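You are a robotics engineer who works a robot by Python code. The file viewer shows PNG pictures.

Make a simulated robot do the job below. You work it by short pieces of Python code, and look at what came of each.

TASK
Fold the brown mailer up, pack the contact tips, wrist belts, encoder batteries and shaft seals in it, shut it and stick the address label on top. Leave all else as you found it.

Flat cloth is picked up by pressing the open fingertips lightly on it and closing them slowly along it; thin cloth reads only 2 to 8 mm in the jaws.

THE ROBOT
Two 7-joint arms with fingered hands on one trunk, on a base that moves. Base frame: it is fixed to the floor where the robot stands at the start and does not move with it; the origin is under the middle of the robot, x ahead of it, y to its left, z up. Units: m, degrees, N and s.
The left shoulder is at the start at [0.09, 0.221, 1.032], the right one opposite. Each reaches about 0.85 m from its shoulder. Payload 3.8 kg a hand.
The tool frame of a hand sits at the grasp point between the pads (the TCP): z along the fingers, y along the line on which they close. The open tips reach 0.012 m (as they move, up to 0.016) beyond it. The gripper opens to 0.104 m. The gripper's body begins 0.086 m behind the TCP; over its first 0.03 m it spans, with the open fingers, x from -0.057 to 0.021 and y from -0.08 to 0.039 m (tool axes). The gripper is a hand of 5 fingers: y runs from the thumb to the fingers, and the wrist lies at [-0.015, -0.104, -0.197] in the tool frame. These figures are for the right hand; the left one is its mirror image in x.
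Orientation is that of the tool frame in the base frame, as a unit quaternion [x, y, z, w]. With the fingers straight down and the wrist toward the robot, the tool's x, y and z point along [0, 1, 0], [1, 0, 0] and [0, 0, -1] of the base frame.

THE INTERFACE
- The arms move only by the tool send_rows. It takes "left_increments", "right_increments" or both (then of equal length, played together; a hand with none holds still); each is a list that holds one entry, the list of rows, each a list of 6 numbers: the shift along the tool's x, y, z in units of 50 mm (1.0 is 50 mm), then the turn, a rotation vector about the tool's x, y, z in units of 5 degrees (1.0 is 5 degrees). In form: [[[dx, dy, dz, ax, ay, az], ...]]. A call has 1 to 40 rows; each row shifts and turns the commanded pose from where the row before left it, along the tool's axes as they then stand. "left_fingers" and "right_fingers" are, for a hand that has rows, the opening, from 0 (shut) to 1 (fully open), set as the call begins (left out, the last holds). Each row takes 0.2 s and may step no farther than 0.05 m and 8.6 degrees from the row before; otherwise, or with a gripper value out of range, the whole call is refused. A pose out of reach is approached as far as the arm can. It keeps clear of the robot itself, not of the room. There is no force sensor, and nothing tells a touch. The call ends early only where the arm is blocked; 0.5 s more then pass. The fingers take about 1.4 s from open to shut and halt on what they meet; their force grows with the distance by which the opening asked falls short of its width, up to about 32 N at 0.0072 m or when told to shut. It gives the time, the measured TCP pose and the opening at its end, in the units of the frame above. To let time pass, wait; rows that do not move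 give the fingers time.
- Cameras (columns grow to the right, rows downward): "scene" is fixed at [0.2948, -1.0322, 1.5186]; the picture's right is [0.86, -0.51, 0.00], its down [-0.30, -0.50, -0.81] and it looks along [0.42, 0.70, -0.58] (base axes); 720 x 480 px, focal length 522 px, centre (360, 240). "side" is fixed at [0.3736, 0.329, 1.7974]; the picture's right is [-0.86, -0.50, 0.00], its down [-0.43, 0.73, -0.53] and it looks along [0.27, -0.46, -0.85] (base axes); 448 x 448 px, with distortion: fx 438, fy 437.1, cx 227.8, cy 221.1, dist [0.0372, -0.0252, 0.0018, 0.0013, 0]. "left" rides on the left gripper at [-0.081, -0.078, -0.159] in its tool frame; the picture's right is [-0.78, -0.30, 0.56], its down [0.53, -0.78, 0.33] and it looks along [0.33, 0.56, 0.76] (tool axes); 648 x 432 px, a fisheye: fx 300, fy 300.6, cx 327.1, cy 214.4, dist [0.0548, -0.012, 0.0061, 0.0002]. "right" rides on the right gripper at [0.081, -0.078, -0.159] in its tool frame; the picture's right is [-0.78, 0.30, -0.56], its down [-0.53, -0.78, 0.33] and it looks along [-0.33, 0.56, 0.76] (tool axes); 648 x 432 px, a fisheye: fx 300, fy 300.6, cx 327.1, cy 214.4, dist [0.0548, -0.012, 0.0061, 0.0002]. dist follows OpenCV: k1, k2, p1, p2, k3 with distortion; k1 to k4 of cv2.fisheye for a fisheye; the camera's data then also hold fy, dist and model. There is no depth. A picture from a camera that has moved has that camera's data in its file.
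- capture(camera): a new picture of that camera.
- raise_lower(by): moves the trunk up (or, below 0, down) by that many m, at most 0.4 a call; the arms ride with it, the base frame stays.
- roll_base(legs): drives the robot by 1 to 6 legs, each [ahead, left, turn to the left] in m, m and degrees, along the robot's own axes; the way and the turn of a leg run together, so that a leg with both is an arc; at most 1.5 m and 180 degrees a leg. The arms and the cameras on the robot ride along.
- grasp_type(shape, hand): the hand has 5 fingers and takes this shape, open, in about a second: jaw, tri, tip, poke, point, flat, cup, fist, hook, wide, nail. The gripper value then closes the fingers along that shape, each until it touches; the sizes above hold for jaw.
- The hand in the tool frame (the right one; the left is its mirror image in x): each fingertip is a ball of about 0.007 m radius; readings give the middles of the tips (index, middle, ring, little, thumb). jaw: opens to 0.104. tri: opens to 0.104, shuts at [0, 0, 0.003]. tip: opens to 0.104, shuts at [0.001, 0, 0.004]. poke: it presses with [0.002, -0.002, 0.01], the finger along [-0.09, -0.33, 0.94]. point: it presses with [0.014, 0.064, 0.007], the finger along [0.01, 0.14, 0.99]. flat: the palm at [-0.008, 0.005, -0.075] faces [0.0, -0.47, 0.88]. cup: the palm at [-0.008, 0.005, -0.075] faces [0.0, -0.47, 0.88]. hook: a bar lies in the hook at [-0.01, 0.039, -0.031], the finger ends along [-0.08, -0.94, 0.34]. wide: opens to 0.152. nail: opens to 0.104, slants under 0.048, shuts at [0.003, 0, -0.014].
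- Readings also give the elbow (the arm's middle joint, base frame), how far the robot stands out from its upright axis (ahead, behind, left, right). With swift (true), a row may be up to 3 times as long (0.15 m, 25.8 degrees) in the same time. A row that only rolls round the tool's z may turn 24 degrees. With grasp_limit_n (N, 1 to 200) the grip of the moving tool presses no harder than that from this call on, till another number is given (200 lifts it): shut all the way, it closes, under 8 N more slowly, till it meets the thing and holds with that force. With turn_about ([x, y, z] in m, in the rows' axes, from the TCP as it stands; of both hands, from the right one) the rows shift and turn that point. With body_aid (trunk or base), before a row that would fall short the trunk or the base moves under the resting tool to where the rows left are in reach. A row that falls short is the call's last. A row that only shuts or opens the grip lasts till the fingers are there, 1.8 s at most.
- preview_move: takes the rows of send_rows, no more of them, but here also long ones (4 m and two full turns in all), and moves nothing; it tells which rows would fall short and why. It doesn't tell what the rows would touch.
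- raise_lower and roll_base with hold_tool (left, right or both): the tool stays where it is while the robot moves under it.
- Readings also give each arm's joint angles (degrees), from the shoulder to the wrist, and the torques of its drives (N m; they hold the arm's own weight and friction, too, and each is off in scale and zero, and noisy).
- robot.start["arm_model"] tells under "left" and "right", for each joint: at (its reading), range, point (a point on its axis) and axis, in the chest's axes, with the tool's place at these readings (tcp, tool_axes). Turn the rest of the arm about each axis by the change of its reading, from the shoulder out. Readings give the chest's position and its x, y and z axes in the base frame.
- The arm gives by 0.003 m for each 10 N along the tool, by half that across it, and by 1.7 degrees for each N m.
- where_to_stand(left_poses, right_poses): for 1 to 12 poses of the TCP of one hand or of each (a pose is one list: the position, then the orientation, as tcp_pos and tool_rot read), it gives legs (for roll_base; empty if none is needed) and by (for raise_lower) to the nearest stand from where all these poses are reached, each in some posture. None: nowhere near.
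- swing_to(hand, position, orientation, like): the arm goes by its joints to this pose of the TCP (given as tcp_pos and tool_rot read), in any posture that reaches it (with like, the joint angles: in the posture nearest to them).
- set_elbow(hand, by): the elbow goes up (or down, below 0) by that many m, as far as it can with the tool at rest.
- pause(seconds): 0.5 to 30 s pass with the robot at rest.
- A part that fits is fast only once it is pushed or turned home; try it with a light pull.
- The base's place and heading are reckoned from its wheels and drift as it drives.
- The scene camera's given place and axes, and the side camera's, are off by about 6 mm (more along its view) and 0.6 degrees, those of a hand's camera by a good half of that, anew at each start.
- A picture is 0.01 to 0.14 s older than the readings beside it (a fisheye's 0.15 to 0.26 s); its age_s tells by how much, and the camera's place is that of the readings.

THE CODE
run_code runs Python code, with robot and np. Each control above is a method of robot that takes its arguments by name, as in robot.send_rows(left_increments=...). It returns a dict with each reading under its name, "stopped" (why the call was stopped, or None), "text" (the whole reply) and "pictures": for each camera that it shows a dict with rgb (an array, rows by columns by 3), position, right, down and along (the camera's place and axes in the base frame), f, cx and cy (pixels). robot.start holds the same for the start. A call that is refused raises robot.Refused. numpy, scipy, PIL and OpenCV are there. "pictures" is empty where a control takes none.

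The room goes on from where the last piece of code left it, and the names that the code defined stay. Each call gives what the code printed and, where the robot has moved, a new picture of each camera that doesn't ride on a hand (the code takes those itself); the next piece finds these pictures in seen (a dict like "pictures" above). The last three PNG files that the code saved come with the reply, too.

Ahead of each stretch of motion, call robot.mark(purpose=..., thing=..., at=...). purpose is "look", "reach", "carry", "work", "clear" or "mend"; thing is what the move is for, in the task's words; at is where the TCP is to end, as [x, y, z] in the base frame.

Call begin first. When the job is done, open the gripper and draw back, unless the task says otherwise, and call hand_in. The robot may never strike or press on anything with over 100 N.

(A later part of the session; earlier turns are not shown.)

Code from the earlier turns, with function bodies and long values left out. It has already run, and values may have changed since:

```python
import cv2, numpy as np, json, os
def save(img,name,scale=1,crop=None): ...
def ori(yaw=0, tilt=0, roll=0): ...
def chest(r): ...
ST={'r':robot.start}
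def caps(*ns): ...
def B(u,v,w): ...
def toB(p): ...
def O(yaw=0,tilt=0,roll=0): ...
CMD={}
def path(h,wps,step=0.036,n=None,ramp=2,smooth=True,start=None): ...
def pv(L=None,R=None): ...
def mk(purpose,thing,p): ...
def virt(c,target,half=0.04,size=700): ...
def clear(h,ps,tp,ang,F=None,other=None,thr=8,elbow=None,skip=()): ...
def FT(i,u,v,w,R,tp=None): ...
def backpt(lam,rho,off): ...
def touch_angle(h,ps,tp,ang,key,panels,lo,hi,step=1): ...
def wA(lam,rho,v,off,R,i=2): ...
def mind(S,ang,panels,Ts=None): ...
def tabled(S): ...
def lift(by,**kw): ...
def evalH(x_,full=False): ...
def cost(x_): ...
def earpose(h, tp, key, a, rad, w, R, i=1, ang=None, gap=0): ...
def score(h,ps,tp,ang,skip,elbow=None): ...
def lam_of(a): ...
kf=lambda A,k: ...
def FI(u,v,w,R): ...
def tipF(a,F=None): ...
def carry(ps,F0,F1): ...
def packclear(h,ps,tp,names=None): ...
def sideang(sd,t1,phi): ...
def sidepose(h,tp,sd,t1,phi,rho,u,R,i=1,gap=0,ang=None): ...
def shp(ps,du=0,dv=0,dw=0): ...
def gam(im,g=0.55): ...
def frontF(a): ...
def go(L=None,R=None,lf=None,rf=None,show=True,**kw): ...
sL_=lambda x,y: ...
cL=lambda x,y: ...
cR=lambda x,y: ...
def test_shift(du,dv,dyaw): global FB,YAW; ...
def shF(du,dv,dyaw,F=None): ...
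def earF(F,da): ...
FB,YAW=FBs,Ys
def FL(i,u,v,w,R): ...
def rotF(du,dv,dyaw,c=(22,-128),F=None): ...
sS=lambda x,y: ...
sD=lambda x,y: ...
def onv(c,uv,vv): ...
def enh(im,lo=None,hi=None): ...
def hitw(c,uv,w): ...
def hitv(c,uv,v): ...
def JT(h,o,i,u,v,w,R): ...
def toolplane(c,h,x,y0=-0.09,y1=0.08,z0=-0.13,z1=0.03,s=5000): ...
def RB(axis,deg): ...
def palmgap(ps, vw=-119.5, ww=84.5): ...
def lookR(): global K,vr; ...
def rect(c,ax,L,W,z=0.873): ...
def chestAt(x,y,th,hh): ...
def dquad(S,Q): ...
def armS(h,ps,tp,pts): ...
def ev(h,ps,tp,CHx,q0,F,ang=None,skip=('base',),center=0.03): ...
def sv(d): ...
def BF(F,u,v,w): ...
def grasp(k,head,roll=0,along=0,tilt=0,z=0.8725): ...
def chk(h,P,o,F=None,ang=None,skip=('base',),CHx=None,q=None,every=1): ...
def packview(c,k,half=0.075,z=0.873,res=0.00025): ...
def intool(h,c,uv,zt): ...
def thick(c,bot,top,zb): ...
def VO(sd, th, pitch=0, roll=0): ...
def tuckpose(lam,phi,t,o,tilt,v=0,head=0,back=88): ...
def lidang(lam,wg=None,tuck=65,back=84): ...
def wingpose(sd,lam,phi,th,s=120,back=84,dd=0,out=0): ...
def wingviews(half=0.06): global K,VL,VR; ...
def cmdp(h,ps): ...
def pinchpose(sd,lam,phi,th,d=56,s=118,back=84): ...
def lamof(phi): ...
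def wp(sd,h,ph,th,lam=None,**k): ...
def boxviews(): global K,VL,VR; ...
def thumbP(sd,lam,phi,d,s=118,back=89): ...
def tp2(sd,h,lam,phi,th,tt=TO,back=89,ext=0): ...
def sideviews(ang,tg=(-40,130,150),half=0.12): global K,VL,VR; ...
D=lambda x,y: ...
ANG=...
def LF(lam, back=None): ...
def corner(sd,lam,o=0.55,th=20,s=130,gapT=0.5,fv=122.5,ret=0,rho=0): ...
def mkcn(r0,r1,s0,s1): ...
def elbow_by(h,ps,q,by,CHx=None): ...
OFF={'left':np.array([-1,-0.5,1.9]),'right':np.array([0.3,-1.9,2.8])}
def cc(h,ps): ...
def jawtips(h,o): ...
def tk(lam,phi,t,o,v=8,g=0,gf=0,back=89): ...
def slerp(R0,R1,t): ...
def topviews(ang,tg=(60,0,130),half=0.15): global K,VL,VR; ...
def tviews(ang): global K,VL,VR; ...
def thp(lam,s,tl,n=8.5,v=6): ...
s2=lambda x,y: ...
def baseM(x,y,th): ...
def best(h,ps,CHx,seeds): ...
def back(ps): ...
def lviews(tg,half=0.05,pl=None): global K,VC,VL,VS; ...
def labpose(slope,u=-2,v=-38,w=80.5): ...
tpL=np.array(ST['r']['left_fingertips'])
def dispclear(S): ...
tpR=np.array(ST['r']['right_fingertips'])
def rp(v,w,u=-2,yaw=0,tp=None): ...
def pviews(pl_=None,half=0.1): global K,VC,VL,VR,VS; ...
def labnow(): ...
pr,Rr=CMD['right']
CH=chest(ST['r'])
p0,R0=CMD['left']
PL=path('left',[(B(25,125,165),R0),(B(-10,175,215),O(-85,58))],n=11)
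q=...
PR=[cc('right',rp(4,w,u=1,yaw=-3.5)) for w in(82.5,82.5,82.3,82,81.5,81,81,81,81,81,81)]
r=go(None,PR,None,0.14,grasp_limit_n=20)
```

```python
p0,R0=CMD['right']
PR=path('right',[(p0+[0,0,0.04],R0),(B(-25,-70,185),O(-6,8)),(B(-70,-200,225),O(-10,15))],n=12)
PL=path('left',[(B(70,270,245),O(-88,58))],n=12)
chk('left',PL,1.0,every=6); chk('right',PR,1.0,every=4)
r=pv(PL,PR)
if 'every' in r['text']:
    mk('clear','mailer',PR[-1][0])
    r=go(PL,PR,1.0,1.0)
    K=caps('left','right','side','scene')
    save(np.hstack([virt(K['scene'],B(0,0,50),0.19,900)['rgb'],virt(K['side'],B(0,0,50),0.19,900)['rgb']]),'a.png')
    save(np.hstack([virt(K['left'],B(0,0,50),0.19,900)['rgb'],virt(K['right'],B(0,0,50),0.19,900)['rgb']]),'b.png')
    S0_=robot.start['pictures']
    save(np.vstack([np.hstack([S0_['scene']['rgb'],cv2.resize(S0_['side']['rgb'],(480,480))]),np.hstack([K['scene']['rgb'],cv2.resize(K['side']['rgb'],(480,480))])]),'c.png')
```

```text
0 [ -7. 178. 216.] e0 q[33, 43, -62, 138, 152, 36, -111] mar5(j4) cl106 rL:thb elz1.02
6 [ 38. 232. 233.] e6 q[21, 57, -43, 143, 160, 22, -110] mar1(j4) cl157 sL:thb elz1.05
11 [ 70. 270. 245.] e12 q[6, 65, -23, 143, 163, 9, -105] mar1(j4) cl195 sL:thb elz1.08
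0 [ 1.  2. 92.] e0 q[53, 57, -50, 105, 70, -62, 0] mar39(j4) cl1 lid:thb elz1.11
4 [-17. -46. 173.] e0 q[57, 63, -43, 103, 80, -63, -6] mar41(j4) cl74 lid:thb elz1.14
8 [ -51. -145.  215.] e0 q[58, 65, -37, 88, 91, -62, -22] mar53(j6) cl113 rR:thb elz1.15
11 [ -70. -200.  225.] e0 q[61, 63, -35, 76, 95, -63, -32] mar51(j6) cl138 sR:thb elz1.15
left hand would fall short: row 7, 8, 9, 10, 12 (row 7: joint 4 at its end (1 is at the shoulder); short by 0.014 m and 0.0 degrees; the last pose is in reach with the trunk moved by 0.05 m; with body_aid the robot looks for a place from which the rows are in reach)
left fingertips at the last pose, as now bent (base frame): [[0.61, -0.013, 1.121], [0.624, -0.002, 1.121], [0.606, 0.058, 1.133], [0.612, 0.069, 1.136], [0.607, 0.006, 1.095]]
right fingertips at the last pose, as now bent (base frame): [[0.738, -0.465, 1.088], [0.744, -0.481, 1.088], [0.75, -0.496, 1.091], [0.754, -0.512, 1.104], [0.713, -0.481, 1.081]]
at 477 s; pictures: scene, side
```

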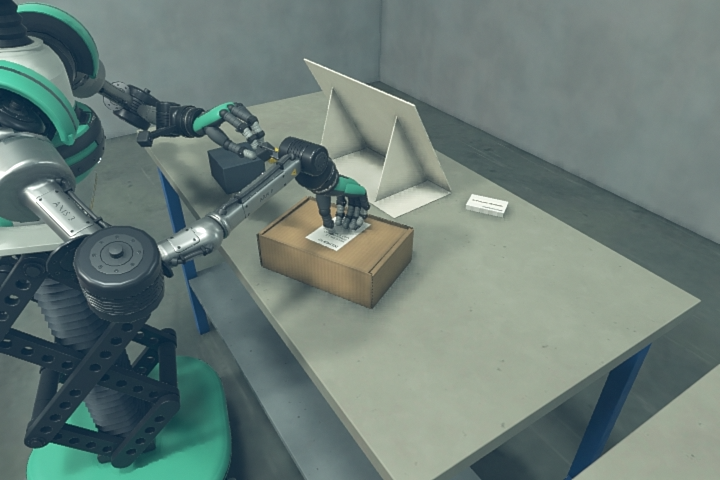

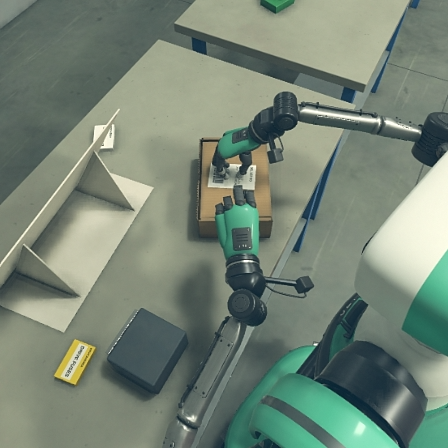

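```python
PL=path('left',[(np.array([0.66,0.07,1.085]),ori(-72,60))],n=12)
chk('left',PL,1.0,every=3)
r=pv(PL,PR)
if 'every' in r['text']:
    mk('clear','mailer',PR[-1][0])
    r=go(PL,PR,1.0,1.0)
    K=caps('left','right','side','scene')
    save(np.hstack([virt(K['scene'],B(0,0,50),0.19,900)['rgb'],virt(K['side'],B(0,0,50),0.19,900)['rgb']]),'a.png')
    save(np.hstack([virt(K['left'],B(0,0,50),0.19,900)['rgb'],virt(K['right'],B(0,0,50),0.19,900)['rgb']]),'b.png')
    S0_=robot.start['pictures']
    save(np.vstack([np.hstack([S0_['scene']['rgb'],cv2.resize(S0_['side']['rgb'],(480,480))]),np.hstack([K['scene']['rgb'],cv2.resize(K['side']['rgb'],(480,480))])]),'c.png')
```

```text
0 [ -5. 179. 215.] e0 q[33, 44, -61, 138, 152, 35, -111] mar5(j4) cl106 rL:thb elz1.02
3 [ 36. 214. 217.] e0 q[28, 57, -51, 139, 152, 20, -100] mar4(j4) cl133 sL:thb elz1.06
6 [ 82. 254. 220.] e0 q[9, 63, -26, 136, 146, -1, -89] mar7(j4) cl167 sL:thb elz1.07
9 [129. 293. 222.] e0 q[-5, 61, -5, 129, 150, -22, -89] mar13(j5) cl192 stand:litD elz1.07
11 [144. 306. 223.] e0 q[-7, 61, -1, 126, 152, -28, -90] mar11(j5) cl183 stand:litD elz1.07
every row is in reach
["left joints allow a turn about the tool's z of: [160.0, -50.0]", "right joints allow a turn about the tool's z of: [170.0, -50.0]"]
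left tcpB [142.  307.2 225.9] err [-1.9  1.2  2.9] rot [ 0.1  0.  -0.1] gap 0.0967 idx [127.3 279.  271. ] thb [148.4 334.9 174.3]
    q [-7.0, 54.7, 2.1, 126.7, 139.4, -31.1, -78.4] tau [6.81, 7.26, 3.57, 3.53, 0.38, 0.26, -0.07] elb [ 73.6 821.3 183.9] tips [[-8.6, 54.4, 3.9], [0.6, -58.9, 1.4]]
right tcpB [ -70.1 -200.   226. ] err [-0.1  0.   1. ] rot [ 0.3 -0.4  0.2] gap 0.1031 idx [ -14.4 -203.9  238.8] thb [-126.8 -190.5  207.7]
    q [60.9, 62.1, -34.8, 75.1, 94.9, -63.8, -32.3] tau [12.5, 6.95, 8.57, 3.99, 0.54, 1.01, 0.16] elb [-446.5   30.9  290.5] tips [[5.7, 56.9, 2.4], [-0.4, -60.3, 2.4]]
at 481 s; pictures: scene, side, a.png, b.png, c.png
```

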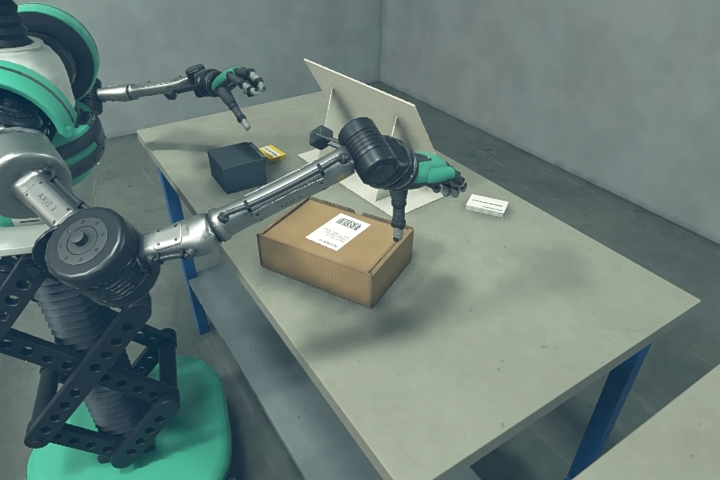

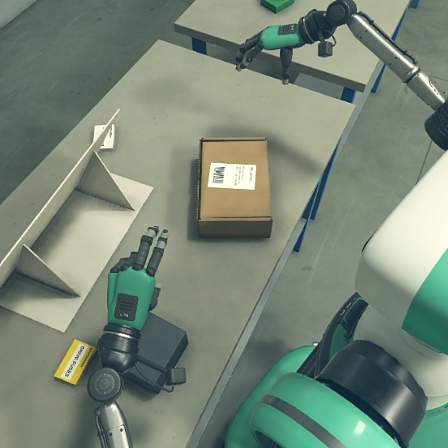

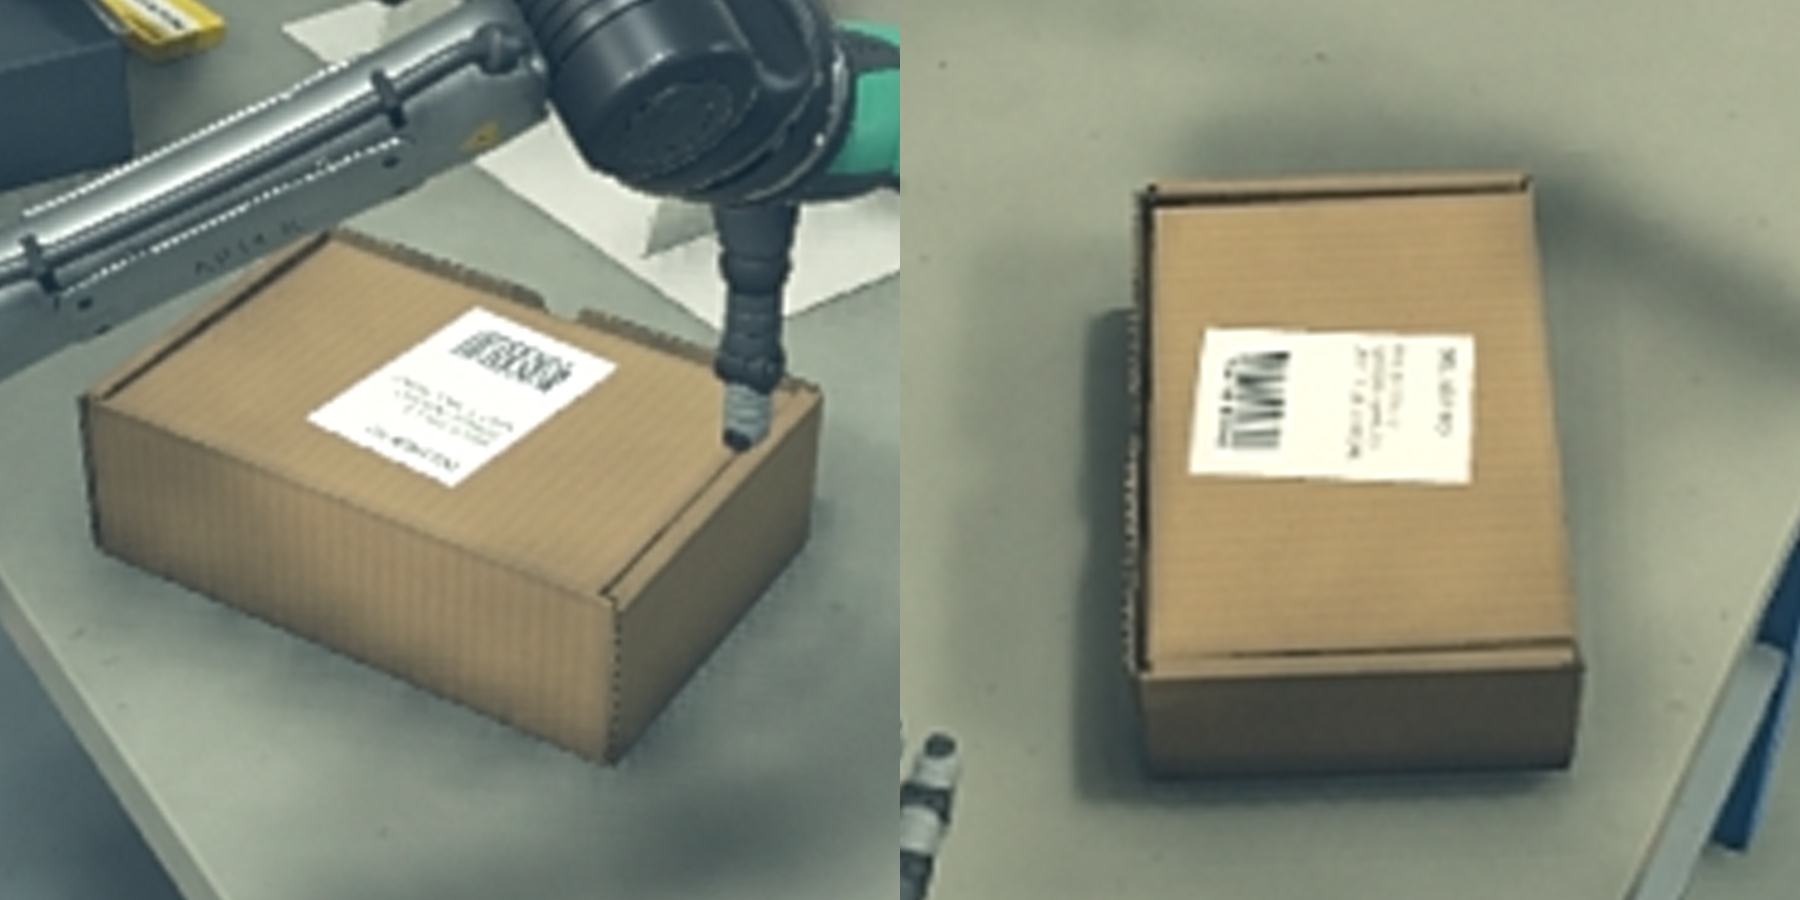

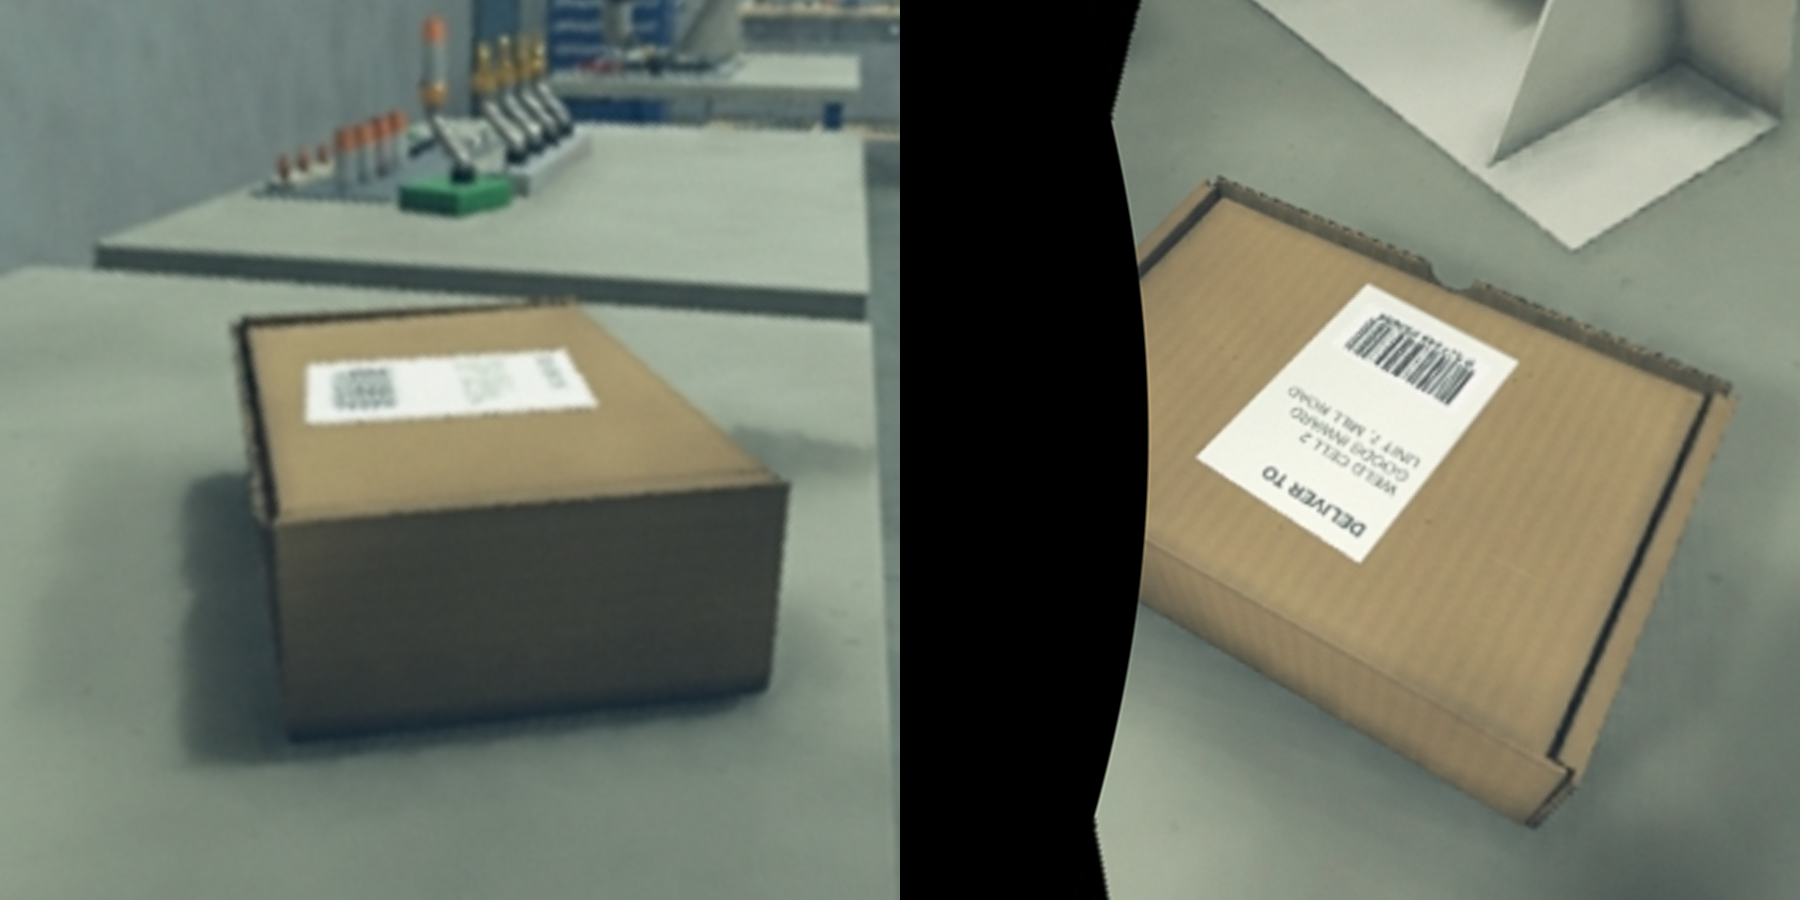

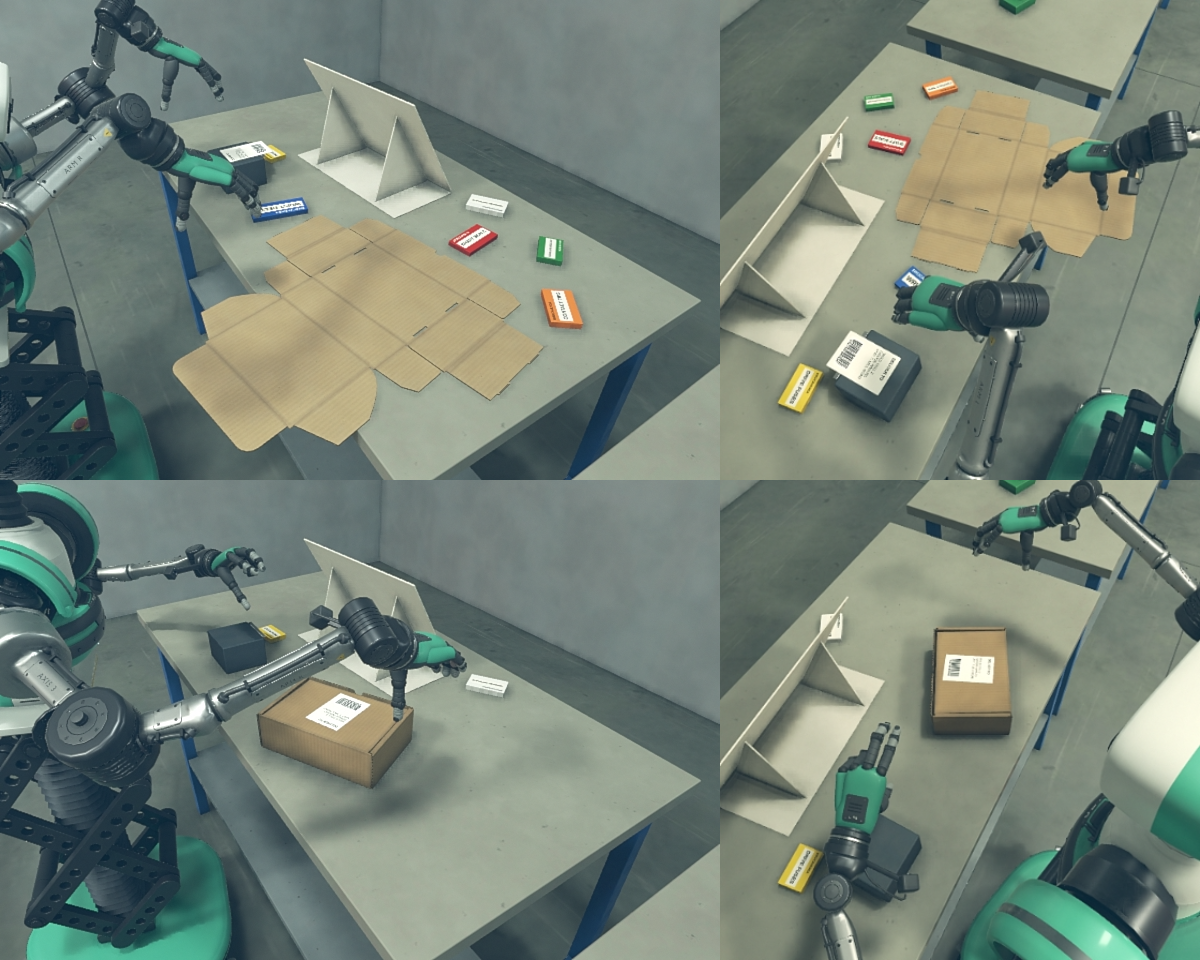

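Request:
hand_in()

```text
Handed in.
```

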